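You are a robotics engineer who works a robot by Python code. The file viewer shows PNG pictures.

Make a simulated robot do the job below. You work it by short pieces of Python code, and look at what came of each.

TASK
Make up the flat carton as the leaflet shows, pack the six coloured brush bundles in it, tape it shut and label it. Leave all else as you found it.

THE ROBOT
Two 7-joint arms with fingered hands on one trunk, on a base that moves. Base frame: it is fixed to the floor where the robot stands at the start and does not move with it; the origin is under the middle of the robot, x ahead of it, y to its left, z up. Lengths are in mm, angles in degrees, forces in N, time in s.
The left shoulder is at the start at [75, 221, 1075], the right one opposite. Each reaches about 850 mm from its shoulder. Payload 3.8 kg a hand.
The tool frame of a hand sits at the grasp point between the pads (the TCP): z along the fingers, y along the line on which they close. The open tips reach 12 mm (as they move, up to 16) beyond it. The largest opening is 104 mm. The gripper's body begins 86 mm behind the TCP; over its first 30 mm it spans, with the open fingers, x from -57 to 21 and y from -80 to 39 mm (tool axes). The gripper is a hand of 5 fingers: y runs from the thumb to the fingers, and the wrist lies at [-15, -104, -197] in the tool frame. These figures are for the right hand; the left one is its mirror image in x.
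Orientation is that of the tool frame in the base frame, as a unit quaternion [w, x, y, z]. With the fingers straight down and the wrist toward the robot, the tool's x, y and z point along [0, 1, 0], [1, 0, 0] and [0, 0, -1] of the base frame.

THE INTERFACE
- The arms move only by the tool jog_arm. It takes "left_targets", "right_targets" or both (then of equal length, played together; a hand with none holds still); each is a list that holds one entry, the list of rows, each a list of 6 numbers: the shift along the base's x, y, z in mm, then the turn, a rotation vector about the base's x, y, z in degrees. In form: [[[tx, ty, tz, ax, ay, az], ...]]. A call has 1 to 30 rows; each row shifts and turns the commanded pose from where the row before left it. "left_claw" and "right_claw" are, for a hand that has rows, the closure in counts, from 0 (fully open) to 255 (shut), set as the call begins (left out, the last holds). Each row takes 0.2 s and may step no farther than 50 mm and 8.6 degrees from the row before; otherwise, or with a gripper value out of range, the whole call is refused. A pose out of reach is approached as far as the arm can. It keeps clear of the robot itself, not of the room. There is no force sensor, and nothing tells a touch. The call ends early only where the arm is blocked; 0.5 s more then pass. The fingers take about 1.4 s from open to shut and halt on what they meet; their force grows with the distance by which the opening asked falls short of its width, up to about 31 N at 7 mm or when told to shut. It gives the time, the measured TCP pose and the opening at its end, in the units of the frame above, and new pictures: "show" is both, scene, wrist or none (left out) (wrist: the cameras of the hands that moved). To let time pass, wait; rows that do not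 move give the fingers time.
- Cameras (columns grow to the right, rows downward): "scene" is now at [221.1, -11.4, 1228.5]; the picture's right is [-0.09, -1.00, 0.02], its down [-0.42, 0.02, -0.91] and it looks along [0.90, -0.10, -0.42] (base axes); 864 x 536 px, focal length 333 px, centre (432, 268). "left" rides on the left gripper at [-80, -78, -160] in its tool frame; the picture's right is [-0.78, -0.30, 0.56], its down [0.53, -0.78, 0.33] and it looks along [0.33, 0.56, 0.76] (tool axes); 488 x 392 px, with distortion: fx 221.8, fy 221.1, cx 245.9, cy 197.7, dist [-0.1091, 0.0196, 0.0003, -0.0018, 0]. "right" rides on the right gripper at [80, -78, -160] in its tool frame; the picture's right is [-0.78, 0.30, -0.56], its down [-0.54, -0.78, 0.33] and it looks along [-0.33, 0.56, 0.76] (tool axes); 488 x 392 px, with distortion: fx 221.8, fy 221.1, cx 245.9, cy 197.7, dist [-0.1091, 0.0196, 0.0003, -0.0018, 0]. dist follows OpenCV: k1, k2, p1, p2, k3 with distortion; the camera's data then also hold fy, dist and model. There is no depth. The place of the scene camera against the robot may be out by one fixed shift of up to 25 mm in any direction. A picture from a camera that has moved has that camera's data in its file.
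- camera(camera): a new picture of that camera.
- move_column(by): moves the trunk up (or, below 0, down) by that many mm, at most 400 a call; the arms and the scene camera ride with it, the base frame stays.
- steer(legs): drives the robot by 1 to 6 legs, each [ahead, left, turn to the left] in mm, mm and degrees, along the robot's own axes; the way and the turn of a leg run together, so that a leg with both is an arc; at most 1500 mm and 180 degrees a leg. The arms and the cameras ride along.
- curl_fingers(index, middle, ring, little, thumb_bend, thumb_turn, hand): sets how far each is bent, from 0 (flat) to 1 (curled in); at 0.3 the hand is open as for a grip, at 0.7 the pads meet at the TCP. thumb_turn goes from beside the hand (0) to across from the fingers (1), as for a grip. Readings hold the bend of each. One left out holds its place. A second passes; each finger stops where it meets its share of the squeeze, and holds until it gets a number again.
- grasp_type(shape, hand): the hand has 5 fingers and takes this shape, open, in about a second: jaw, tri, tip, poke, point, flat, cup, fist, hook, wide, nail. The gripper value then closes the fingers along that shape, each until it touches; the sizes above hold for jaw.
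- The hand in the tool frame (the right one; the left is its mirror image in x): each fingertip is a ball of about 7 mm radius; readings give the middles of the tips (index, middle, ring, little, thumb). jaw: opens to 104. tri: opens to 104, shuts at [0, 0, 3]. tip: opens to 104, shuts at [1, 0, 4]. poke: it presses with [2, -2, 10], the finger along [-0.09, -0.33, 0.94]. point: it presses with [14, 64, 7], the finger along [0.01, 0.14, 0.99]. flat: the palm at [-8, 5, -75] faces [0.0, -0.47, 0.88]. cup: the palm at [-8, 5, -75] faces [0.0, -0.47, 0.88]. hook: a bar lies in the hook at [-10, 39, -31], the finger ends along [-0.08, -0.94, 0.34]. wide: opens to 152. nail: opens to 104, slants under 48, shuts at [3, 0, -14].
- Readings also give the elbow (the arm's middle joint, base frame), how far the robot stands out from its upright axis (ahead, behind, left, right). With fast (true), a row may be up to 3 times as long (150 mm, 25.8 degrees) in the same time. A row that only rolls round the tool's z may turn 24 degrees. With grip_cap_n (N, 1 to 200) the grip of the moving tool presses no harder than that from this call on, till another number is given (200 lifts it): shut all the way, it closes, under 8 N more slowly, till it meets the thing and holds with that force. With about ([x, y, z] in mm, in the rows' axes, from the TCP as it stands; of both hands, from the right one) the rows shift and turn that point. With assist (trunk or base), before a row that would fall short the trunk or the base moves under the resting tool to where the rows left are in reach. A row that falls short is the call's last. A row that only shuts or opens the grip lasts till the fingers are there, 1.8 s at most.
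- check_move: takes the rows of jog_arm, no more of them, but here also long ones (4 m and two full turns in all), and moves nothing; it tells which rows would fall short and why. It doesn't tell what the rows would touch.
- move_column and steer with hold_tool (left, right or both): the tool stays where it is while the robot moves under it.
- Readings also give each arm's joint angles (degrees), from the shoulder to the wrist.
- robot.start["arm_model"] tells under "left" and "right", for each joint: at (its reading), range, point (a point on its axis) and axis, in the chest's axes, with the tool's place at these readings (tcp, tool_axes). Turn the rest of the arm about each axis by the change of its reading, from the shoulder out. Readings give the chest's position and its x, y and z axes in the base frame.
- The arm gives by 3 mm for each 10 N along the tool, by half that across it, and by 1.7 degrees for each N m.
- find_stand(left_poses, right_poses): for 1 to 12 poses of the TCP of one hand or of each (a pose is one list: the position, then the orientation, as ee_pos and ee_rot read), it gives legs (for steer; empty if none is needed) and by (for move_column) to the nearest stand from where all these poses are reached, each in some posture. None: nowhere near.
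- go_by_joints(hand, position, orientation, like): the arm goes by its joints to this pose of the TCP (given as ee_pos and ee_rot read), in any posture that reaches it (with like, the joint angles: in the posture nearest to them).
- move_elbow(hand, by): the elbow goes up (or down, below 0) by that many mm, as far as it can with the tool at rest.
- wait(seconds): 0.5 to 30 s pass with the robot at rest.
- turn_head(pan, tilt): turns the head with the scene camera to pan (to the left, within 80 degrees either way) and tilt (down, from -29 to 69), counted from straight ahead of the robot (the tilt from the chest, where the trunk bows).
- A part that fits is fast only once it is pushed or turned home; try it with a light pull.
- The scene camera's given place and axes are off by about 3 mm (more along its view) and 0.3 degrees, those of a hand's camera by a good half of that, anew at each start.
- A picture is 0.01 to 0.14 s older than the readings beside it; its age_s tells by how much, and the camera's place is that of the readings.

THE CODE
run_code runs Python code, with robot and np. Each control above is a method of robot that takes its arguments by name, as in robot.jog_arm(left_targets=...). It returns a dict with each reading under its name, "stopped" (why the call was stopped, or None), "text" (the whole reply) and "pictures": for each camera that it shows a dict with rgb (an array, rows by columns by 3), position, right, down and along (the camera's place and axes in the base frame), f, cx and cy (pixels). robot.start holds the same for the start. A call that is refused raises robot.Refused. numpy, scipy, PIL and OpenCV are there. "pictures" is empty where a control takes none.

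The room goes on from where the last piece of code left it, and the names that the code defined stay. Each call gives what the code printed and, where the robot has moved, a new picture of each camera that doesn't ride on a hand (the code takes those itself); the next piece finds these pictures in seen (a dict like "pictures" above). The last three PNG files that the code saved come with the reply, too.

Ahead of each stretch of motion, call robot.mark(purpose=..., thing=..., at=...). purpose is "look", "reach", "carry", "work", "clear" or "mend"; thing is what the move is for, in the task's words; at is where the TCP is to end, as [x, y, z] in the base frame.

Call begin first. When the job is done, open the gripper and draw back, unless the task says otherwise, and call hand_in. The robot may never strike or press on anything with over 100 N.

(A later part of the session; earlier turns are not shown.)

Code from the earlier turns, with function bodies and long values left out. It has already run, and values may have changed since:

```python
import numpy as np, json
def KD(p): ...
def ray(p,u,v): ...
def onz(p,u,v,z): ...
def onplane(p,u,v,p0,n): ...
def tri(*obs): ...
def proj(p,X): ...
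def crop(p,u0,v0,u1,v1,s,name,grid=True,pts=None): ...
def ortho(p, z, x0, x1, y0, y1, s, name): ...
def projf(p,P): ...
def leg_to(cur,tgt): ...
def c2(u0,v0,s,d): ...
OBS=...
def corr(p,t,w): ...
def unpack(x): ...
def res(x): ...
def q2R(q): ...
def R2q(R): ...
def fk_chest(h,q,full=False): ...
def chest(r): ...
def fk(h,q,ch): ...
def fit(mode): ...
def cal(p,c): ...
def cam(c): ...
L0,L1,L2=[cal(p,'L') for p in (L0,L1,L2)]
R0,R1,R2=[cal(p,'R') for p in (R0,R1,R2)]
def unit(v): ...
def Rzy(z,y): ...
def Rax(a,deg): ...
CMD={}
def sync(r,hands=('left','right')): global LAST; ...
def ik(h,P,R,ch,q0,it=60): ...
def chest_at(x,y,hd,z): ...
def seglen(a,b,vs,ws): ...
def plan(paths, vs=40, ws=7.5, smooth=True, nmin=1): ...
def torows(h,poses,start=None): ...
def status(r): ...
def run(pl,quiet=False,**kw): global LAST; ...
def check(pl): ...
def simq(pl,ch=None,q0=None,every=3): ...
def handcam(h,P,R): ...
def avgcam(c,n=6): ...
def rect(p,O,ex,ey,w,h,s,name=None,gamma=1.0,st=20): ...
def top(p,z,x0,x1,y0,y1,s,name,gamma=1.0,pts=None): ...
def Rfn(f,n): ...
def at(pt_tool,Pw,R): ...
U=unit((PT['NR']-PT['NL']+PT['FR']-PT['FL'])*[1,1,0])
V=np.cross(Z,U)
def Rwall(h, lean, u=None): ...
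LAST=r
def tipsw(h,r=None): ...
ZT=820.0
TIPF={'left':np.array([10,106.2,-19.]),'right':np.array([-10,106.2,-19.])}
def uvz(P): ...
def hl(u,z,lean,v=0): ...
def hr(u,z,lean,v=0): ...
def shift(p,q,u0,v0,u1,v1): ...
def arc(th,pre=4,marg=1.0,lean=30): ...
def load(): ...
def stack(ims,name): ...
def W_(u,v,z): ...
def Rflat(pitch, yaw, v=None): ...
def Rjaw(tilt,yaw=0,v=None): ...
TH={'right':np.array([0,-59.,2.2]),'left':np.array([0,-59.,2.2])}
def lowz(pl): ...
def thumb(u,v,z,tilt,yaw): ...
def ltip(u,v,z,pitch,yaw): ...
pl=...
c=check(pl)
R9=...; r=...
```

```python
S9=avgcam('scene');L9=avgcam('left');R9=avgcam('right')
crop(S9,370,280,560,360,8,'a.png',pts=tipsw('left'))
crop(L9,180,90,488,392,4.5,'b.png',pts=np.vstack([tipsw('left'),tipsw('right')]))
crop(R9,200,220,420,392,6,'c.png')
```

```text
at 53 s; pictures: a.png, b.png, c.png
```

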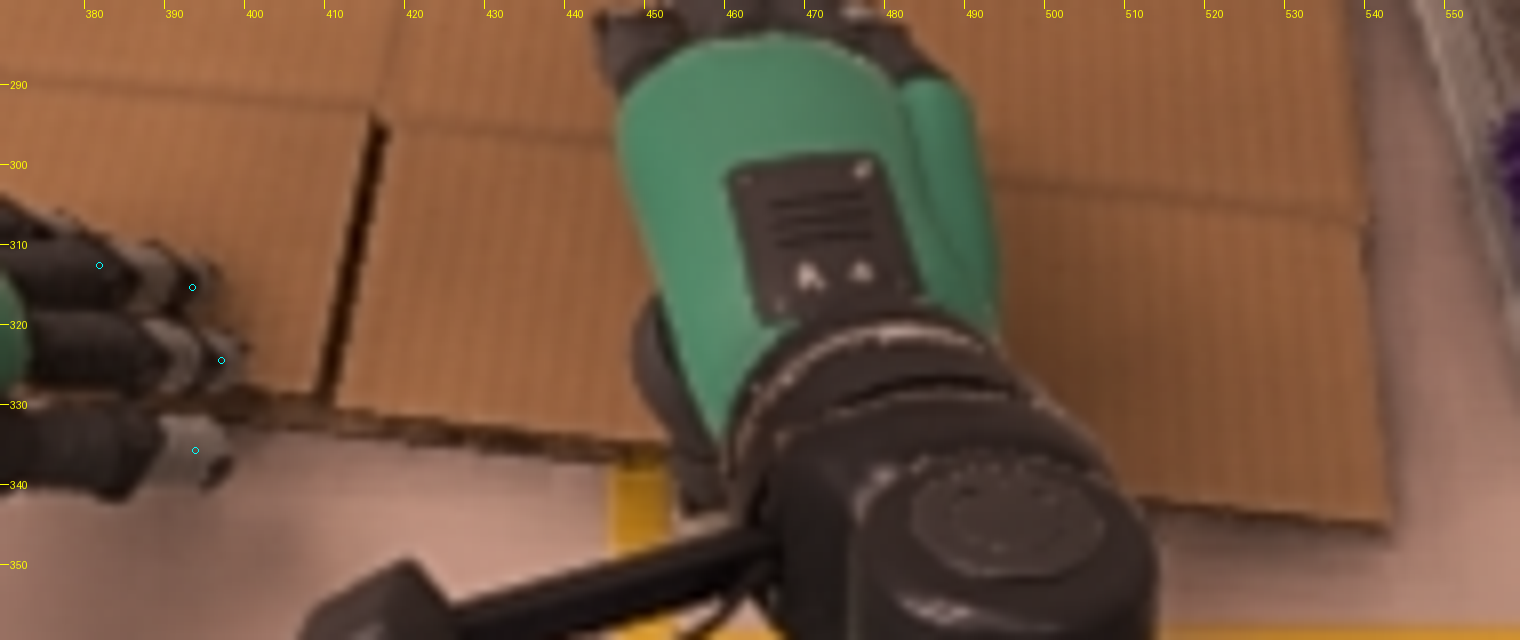

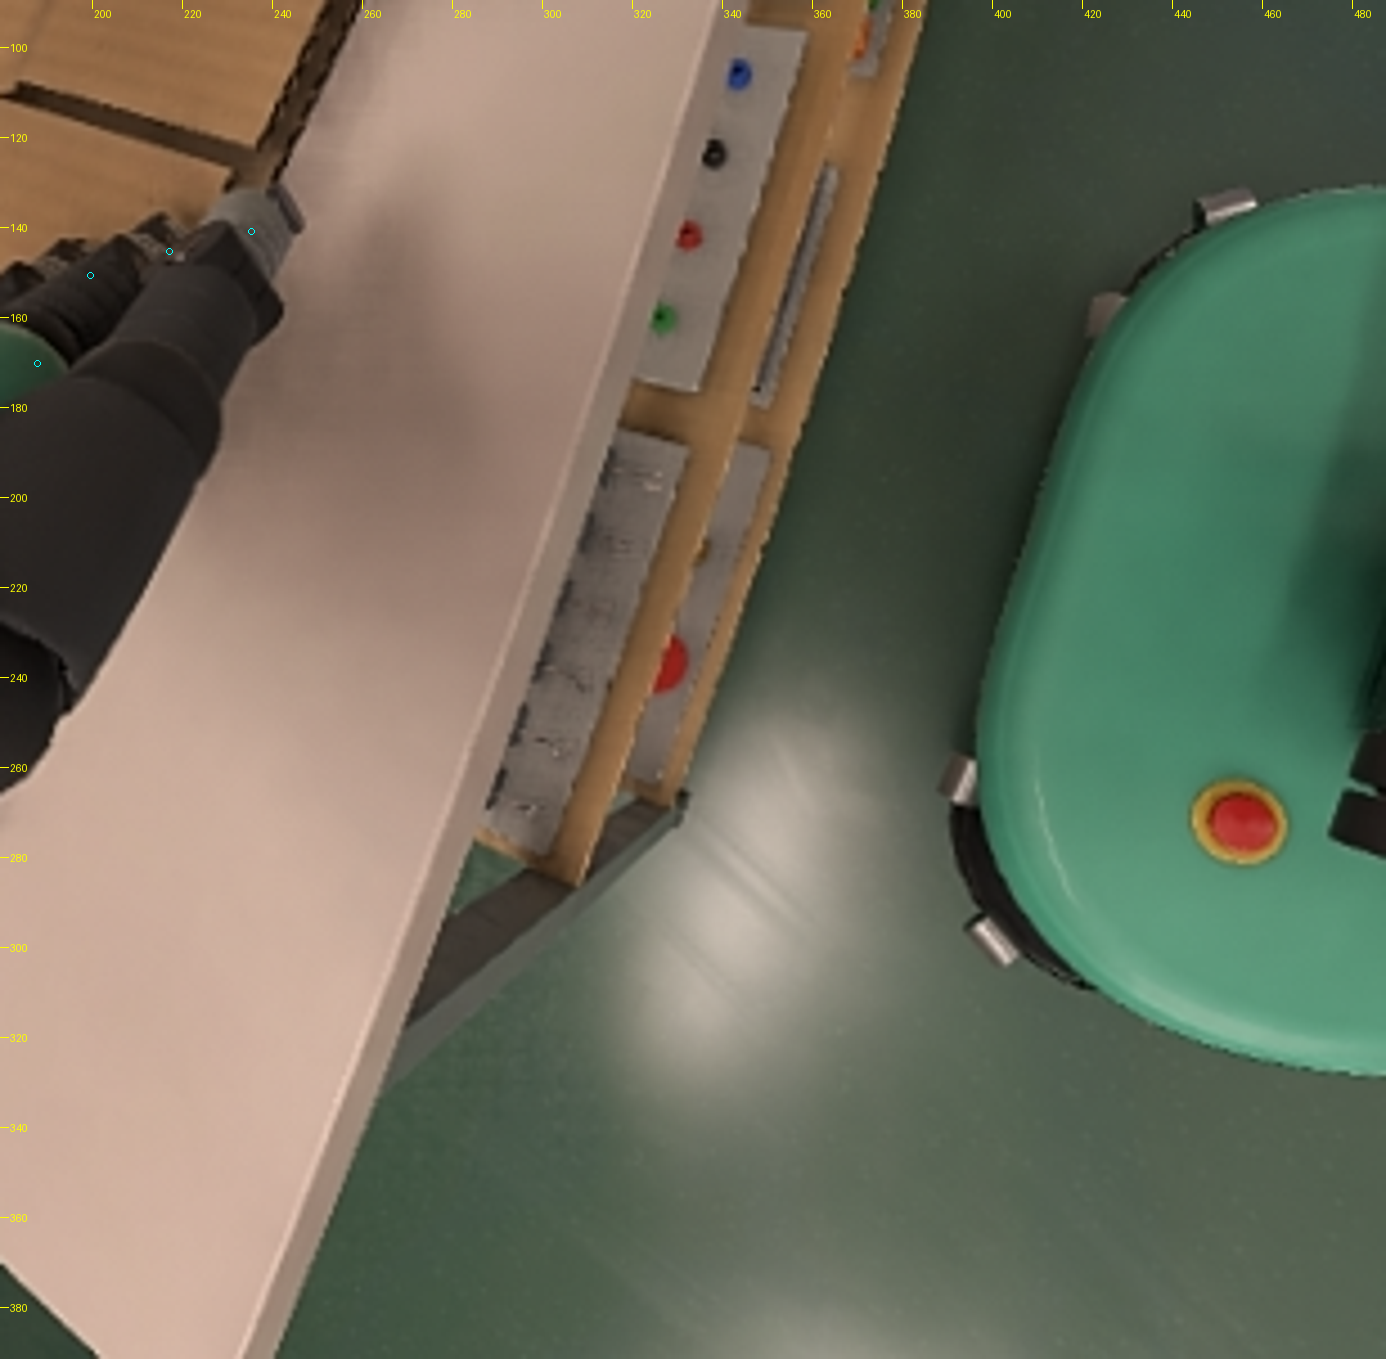

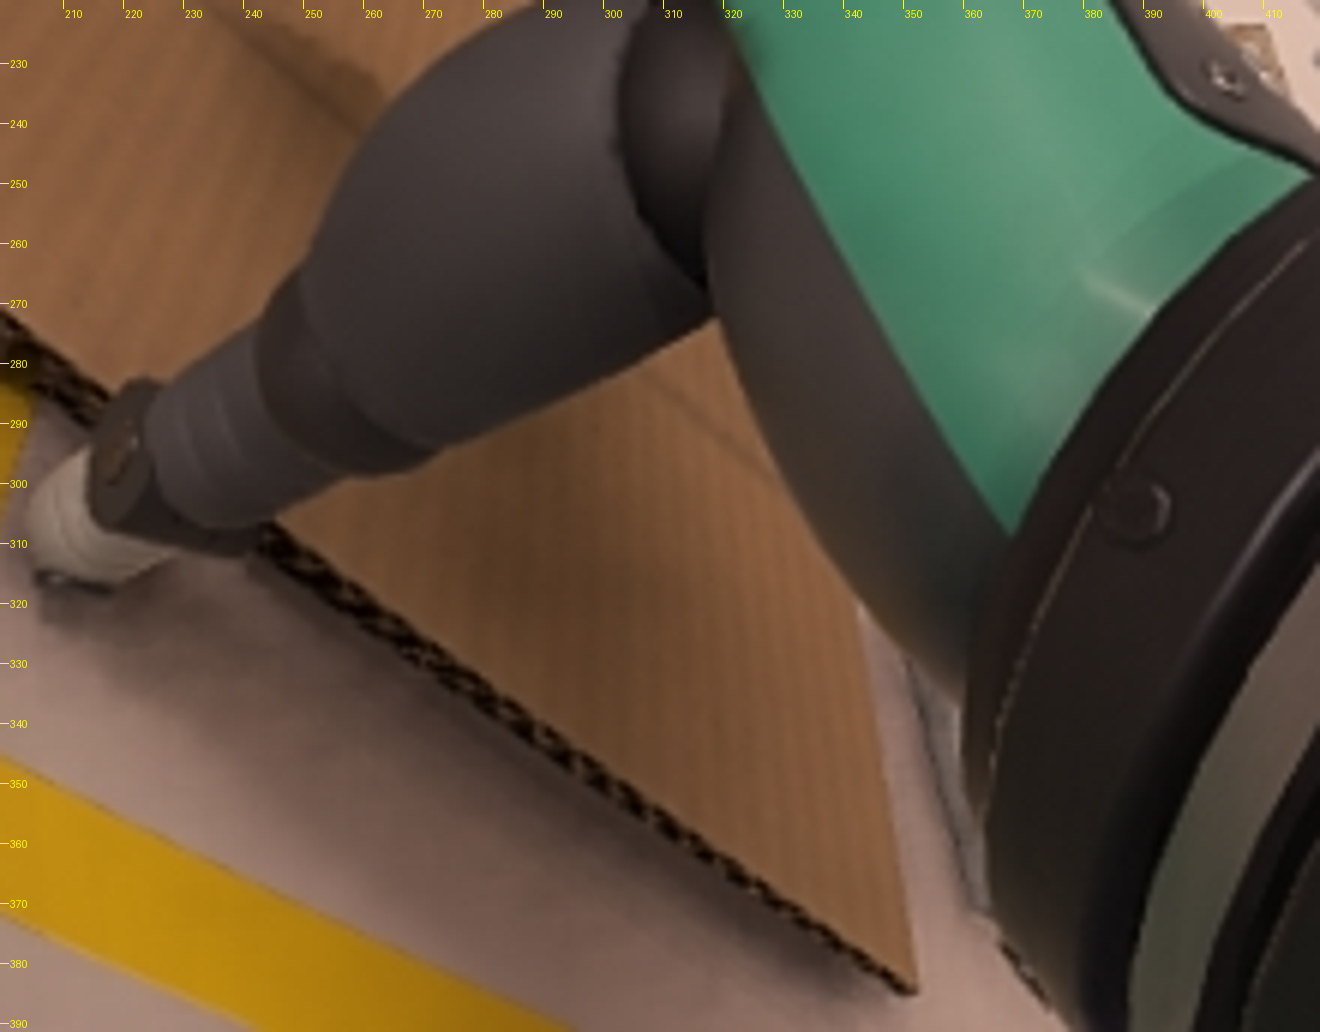

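```python
for n,o in dict(T2c=[(R9,131,213.3),(L9,236,122),(S9,411,330.3)],T1c=[(R9,125,207.5),(L9,231.3,126.5),(S9,408.5,328.5)],NR=[(R9,352,384),(S9,543,344.5)],nsi=[(R9,182.5,176),(S9,417,294.5),(L9,183,109)],Y=[(R9,160,352),(L2,*OBS['L2']['Y']),(R2,*OBS['R2']['Y'])]).items():
    X,e=tri(*o);print(n,uvz(X),e)
print(uvz(onz(R9,197,283,820)))
crop(L9,150,0,330,160,8,'b.png',pts=np.vstack([tipsw('left'),tipsw('right')]))
```

```text
T2c [[ 184.9 -142.8   15.7]] [0.9, 0.1, 0.8]
T1c [[ 178.9 -139.8   15. ]] [0.8, 0.6, 0.3]
NR [[ 438.7 -138.8   10.8]] [0.3, 0.3]
nsi [[182.4 -53.3  14.4]] [0.5, 0.8, 0.9]
Y [[ 260.2 -199.2    1. ]] [0.6, 0.3, 0.3]
[[ 259.  -140.1    0. ]]
at 53 s; pictures: b.png
```

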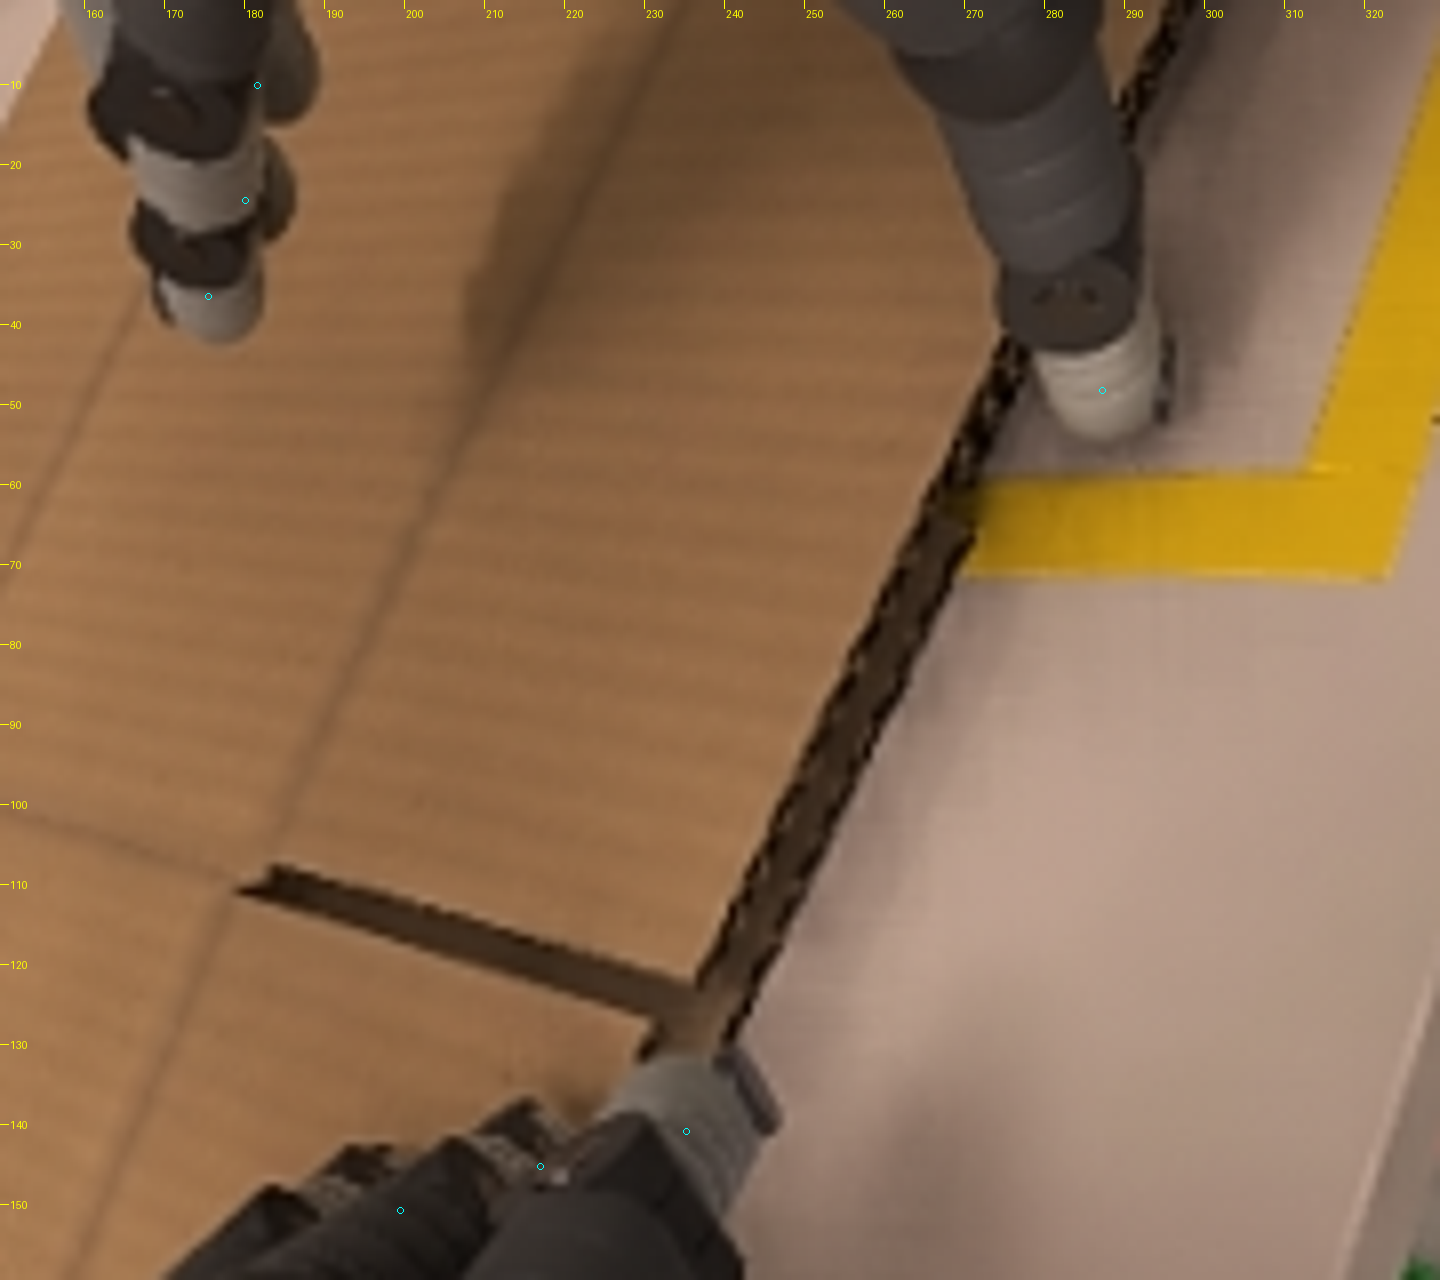

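```python
HV,HZ=-52.5,12.5
def tharc(beta,rad,off,tilt=27,yaw=15,u=279):
    b=np.radians(beta);d=np.array([-np.cos(b),np.sin(b)]);n=np.array([np.sin(b),np.cos(b)])
    p=np.array([HV,HZ])+rad*d-off*n
    return thumb(u,p[0],p[1],tilt,yaw)
pl=plan({'right':[tharc(0,90,4.5),tharc(6,89.5,4.5),tharc(12,89,4.5),tharc(18,88.5,4.5),tharc(25,88,4.5)]},vs=[5,7,7,7,7],smooth=False)
r=run(pl)
print(uvz(tipsw('left'))[1],uvz(tipsw('right'))[4])
L=cam('left');R=cam('right');crop(L,100,0,400,200,4,'a.png');crop(R,0,100,400,392,3,'b.png')
```

```text
t 54.8 stopped: None
  left [ 726.8 -120.4  837.2] err [3.7 2.9 7.1] [ 2.3 -1.3 -0.1] w 0.0 bend [0.0, 0.0, 0.0, 0.02, 0.7, 0.0] q [ 22  46 -46 107  45 -62   3] elb [ 461. -404. 1086.]
  right [920.6 -23.5 896.1] err [ 1.5 -0.3  1.7] [-0.   0.1  0. ] w 101.0 bend [0.31, 0.3, 0.3, 0.3, 0.3, 0.97] q [ 41  34 -78 104 -18 -60  83] elb [1242. -351. 1088.]
[ 140.7 -112.5   16.8] [ 280.6 -135.9   47.4]
at 55 s; pictures: scene, a.png, b.png
```

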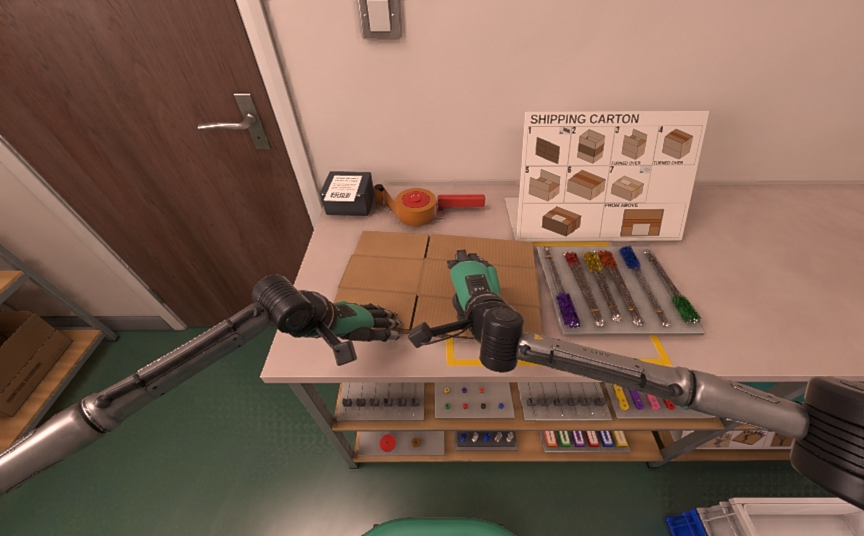

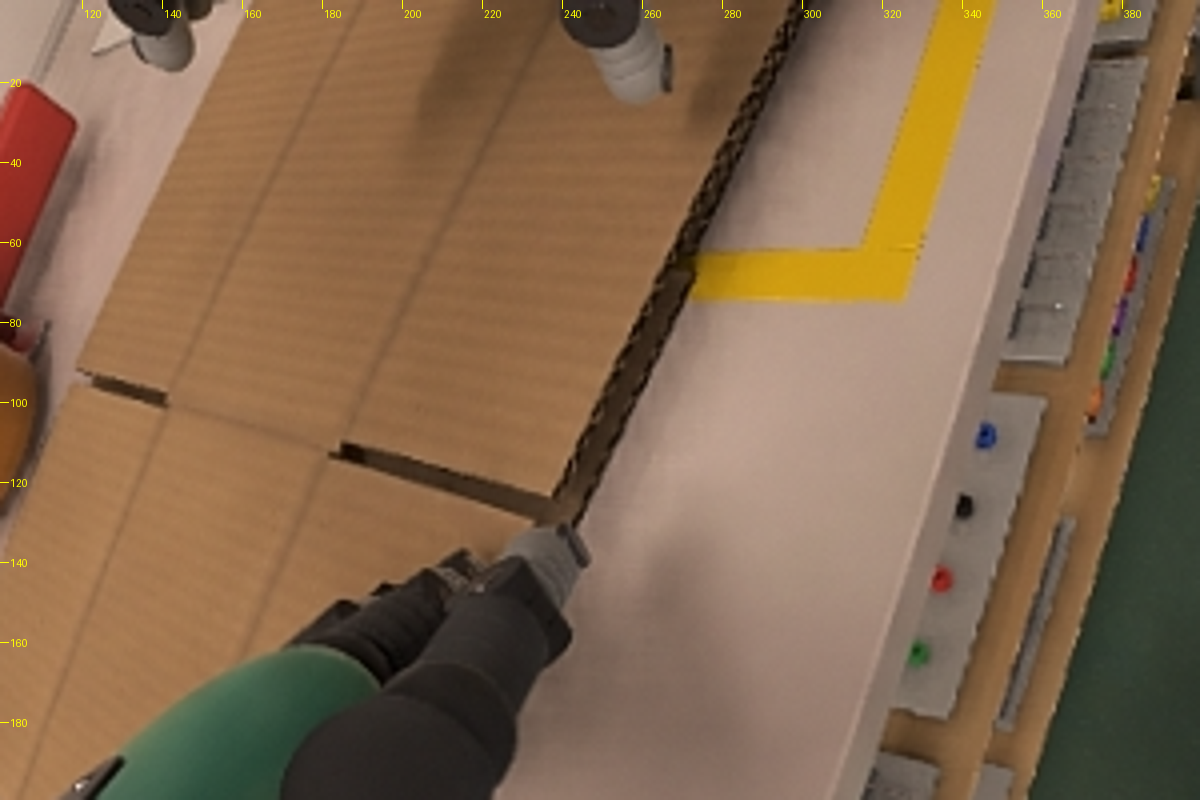

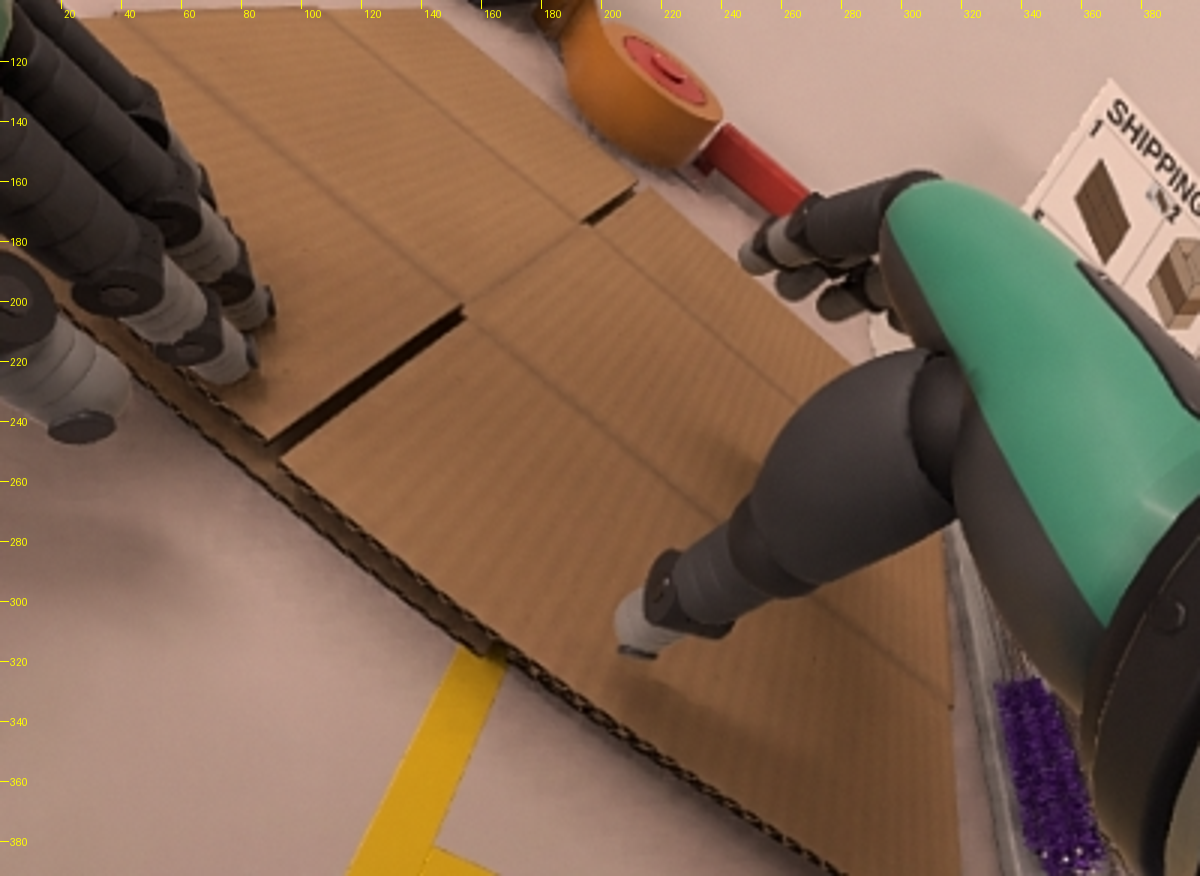

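```python
S10=avgcam('scene');L10=avgcam('left');R10=avgcam('right')
crop(L10,160,0,320,150,8,'a.png',pts=tipsw('right'))
crop(R10,60,180,320,392,5.5,'b.png',pts=tipsw('right'))
crop(S10,370,220,560,360,7,'c.png')
```

```text
at 55 s; pictures: a.png, b.png, c.png
```

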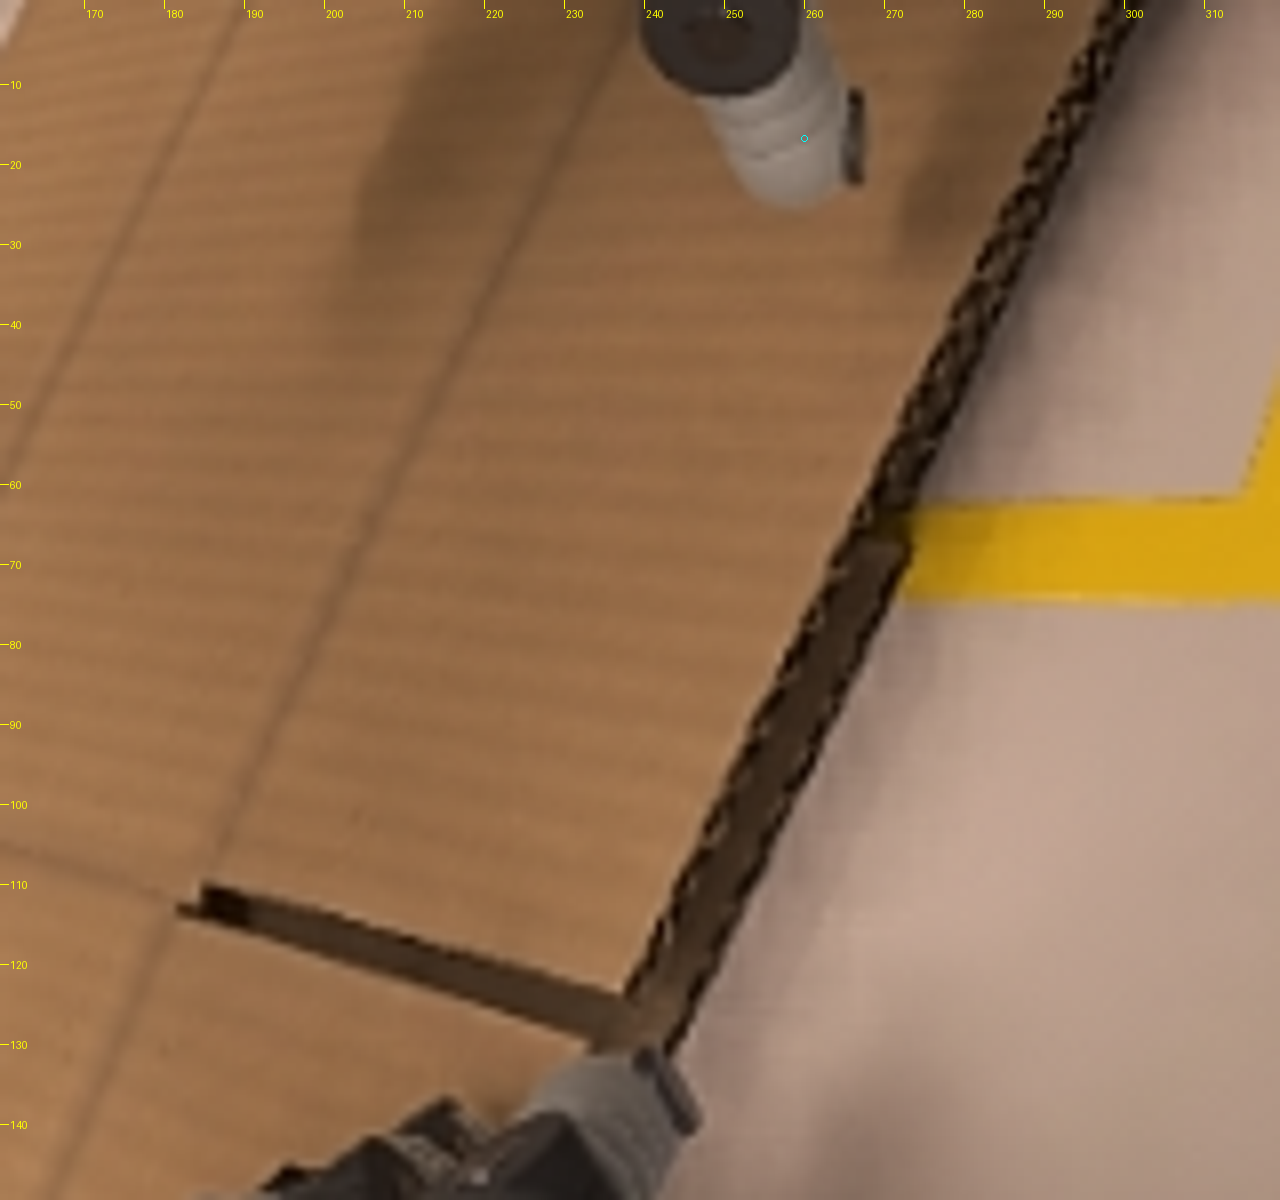

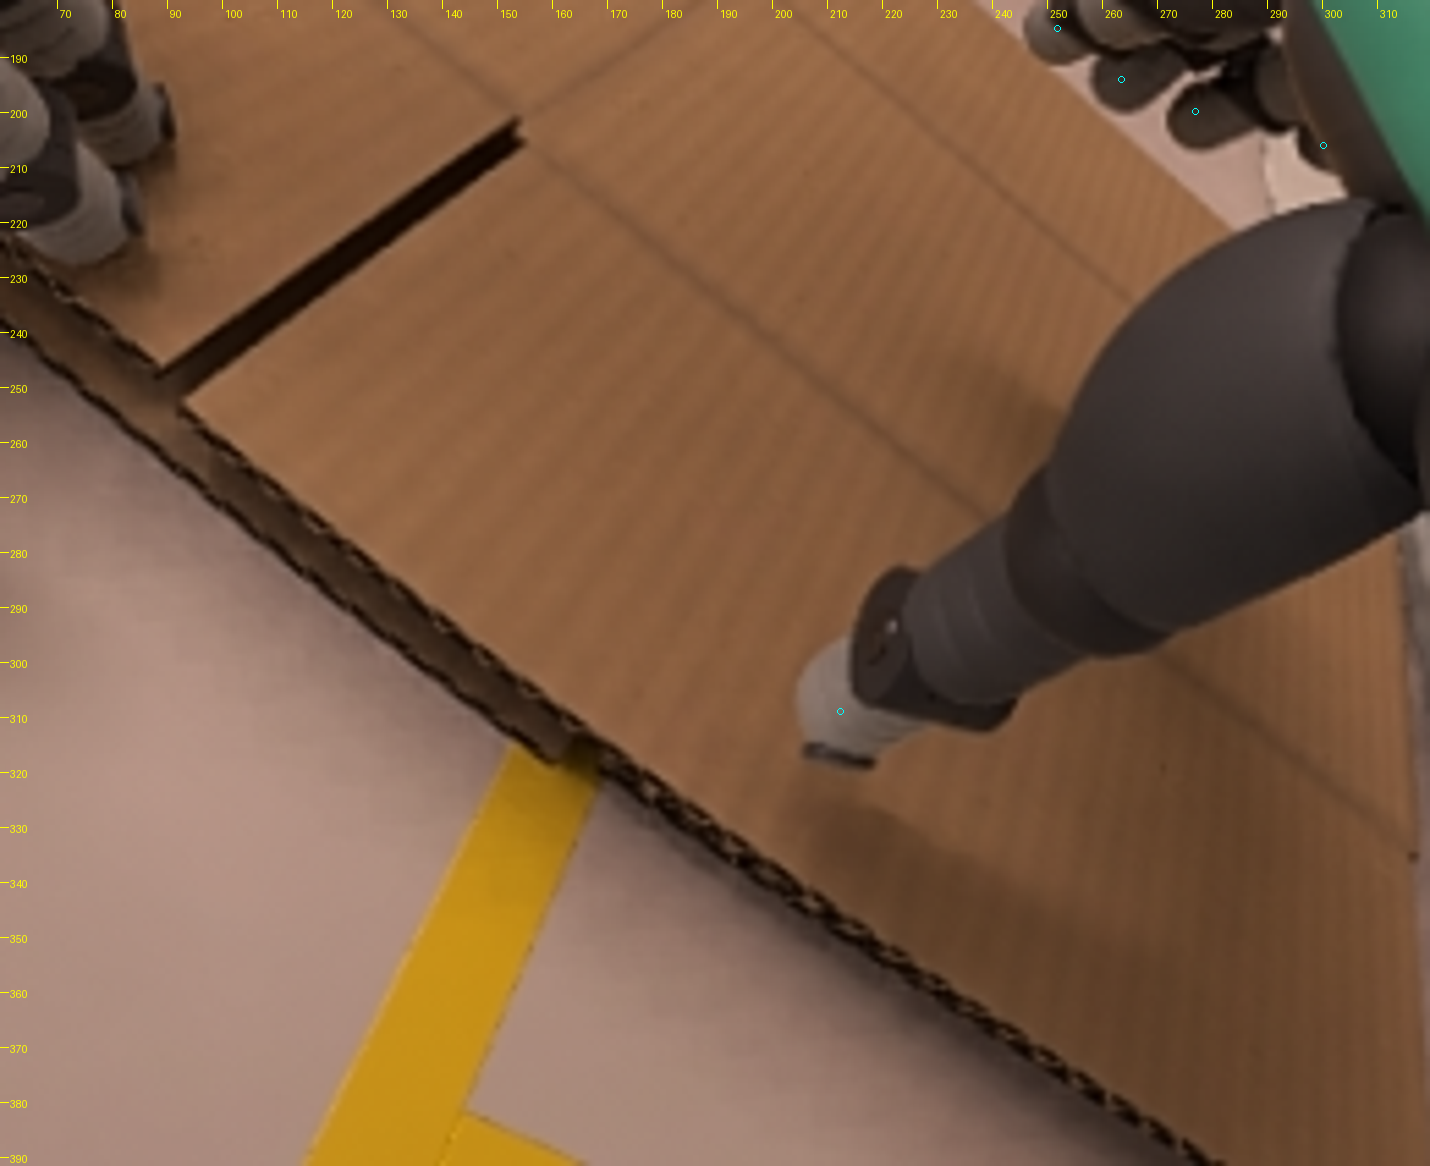

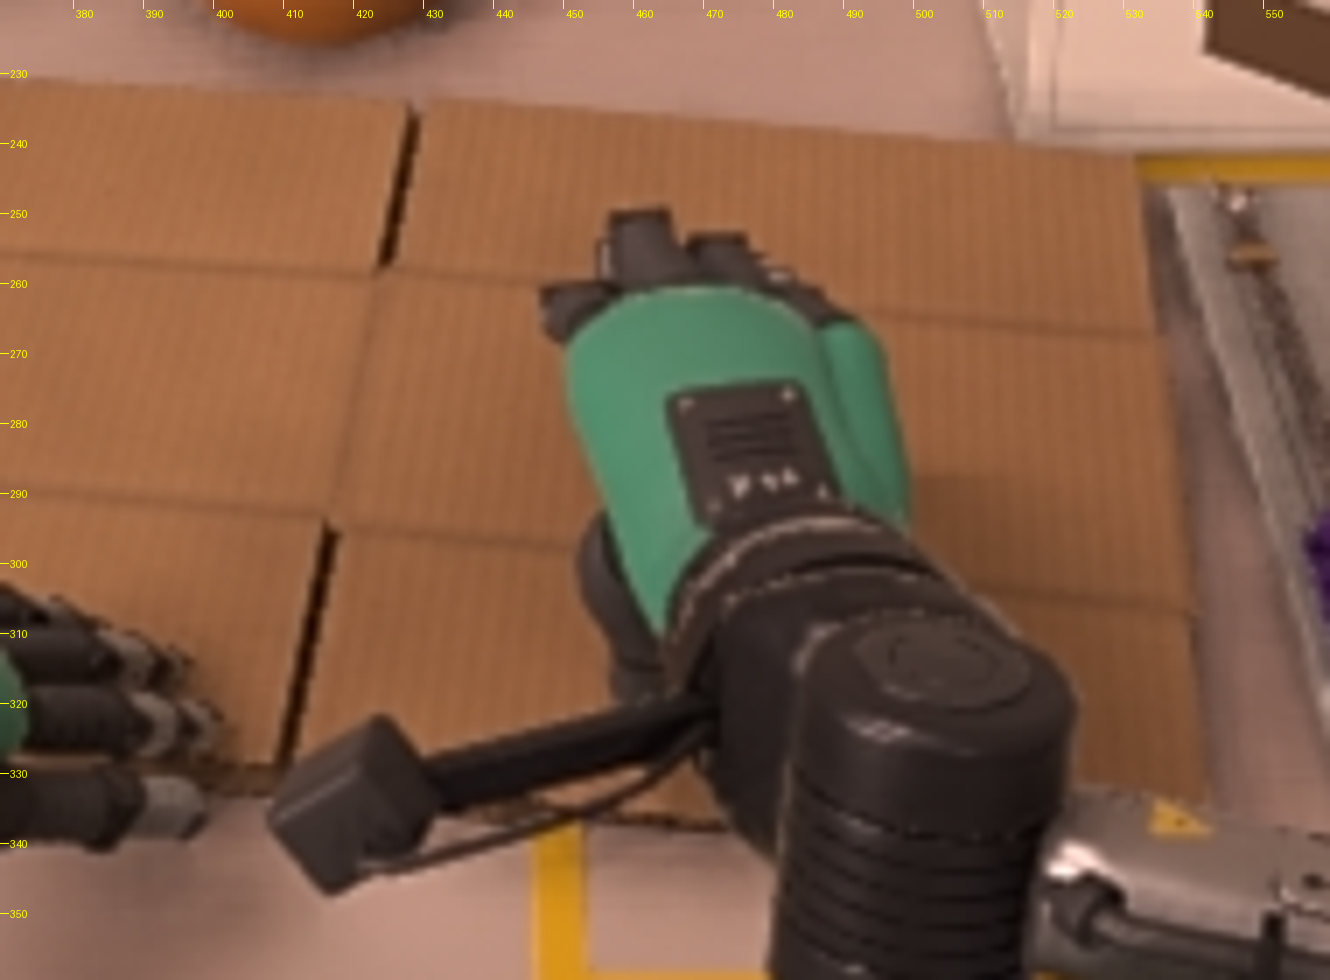

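```python
def errs(h):
    r=LAST;e=np.array(r[h+'_ee_pos'])-CMD[h][0];er=np.degrees((q2R(r[h+'_ee_rot'])*CMD[h][1].inv()).as_rotvec())
    return np.array([e@U,e@V,e[2]]),np.array([er@U,er@V,er[2]])
robot.mark(purpose="mend",thing="flat carton",at=[915,-30,862])
pl=plan({'right':[thumb(277,-156,22,34,15),thumb(277,-154,6.5,38,15),thumb(277,-137,6.5,38,15)]},vs=[20,10,5],smooth=False)
r=run(pl)
print(uvz(tipsw('right'))[4],errs('right'),r['right_fingertips'][4])
L=avgcam('left',2);R=avgcam('right',2);crop(L,190,0,340,150,8,'a.png',pts=tipsw('right'));crop(R,100,200,340,392,5,'b.png',pts=tipsw('right'))
```

```text
t 56.7 stopped: None
  left [ 727.3 -119.7  836.7] err [4.2 3.6 6.6] [ 2.4 -1.5 -0. ] w 0.0 bend [0.0, 0.0, 0.0, 0.02, 0.7, 0.0] q [ 22  46 -46 107  45 -62   3] elb [ 461. -405. 1088.]
  right [915.8 -36.  866.5] err [-1.5 -3.9  1.9] [-0.4 -0.  -0.1] w 101.0 bend [0.31, 0.3, 0.3, 0.3, 0.26, 0.97] q [ 35  32 -81  98 -41 -59  98] elb [1234. -372. 1066.]
[ 276.8 -145.8    8.3] (array([-0.9, -4.1,  1.9]), array([-0.4, -0.1, -0.1])) [0.5, -62.8, -0.2]
at 57 s; pictures: scene, a.png, b.png
```

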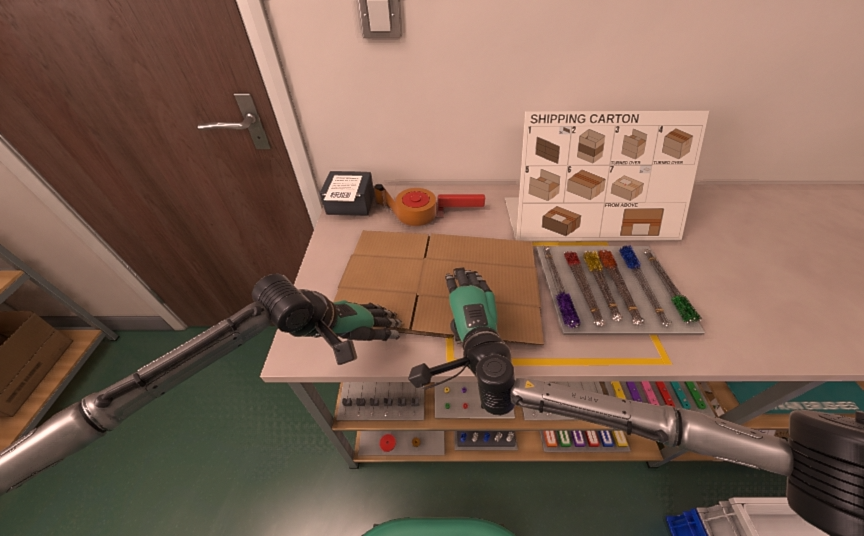

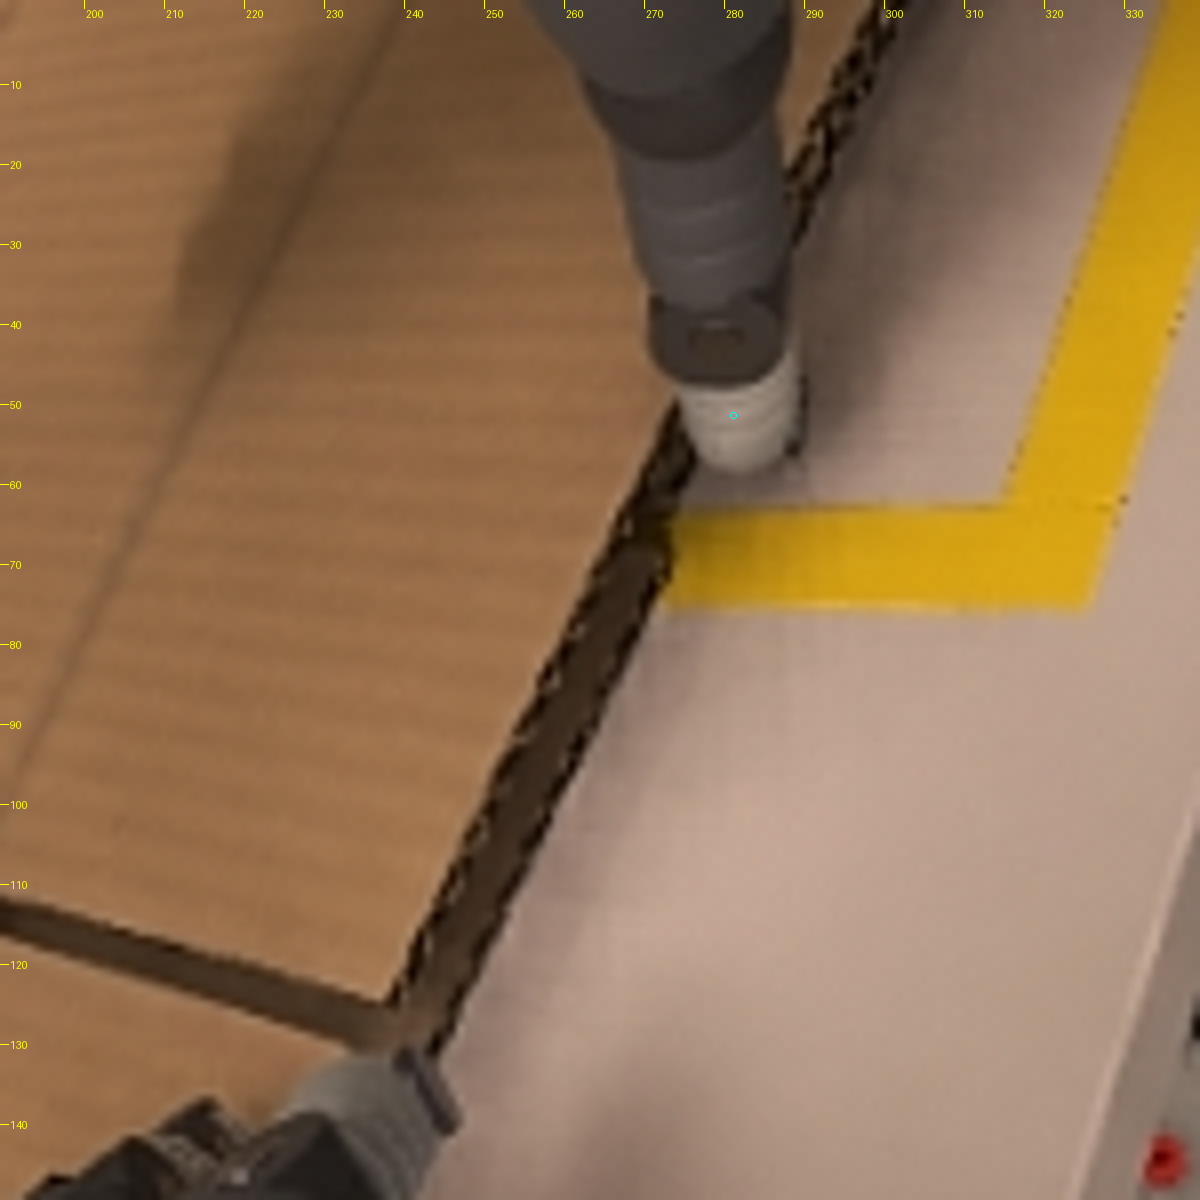

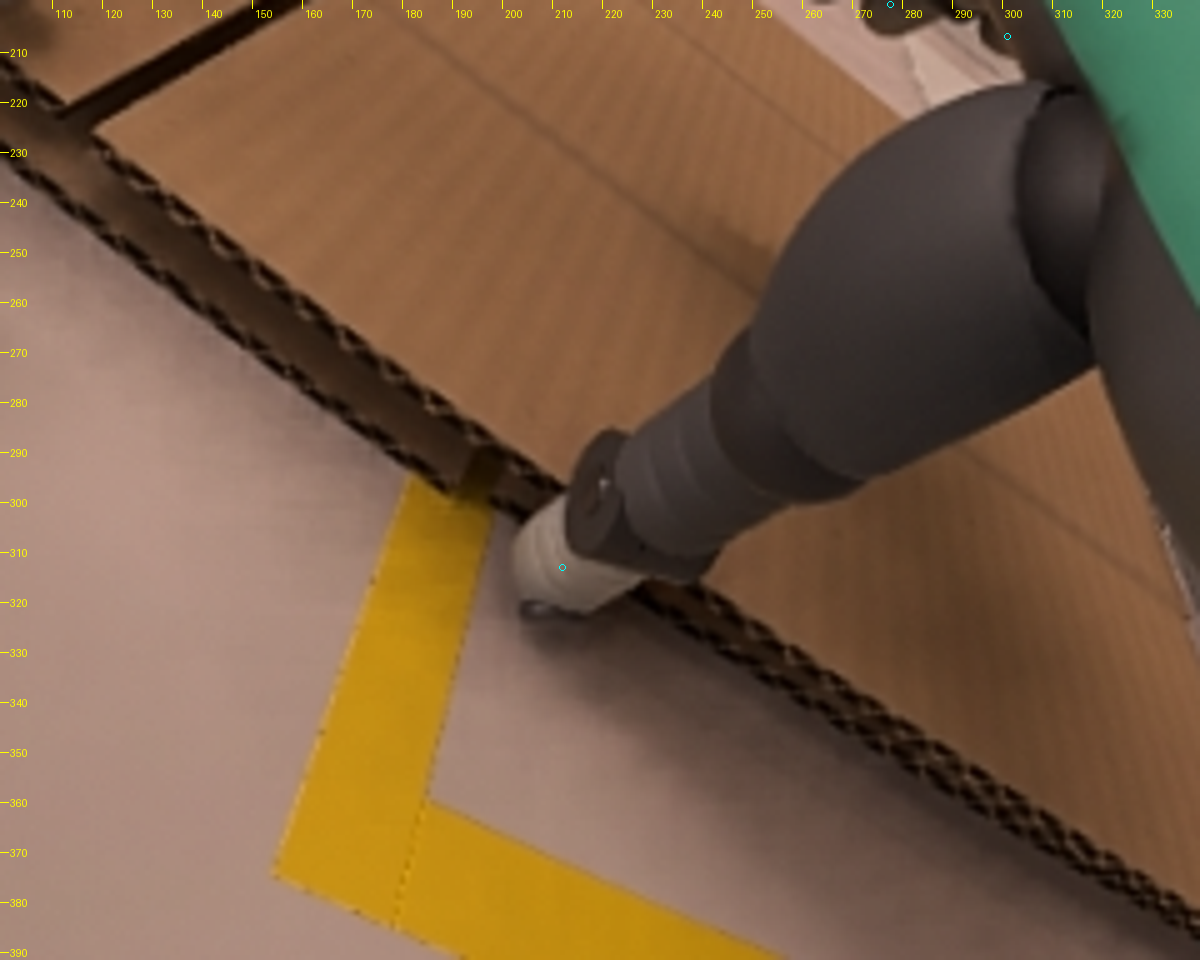

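```python
robot.mark(purpose="work",thing="flat carton",at=[920,-18,900])
pl=plan({'right':[tharc(b,84,5,38,15,277) for b in (4,9,14,20)]},vs=6,smooth=False)
r=run(pl)
print(uvz(tipsw('right'))[4],errs('right'),r['right_fingertips'][4])
L=avgcam('left',2);R=avgcam('right',2);crop(L,140,0,340,170,6,'a.png',pts=tipsw('right'));crop(R,40,150,340,392,4,'b.png',pts=tipsw('right'))
```

```text
t 58.4 stopped: None
  left [ 727.5 -119.2  836.5] err [4.4 4.1 6.4] [ 2.4 -1.4 -0.1] w 0.0 bend [0.0, 0.01, 0.0, 0.03, 0.7, 0.0] q [ 22  46 -46 107  45 -62   3] elb [ 461. -405. 1088.]
  right [919.1 -29.2 895.4] err [ 1.2 -0.9  0.8] [ 0.1  0.  -0.1] w 93.3 bend [0.31, 0.3, 0.3, 0.3, 0.36, 0.98] q [ 36  34 -79 102 -38 -60  94] elb [1241. -371. 1073.]
[ 279.  -127.9   40.2] (array([ 1.3, -0.7,  0.8]), array([ 0.1,  0. , -0.1])) [-2.3, -52.9, 3.3]
at 59 s; pictures: scene, a.png, b.png
```

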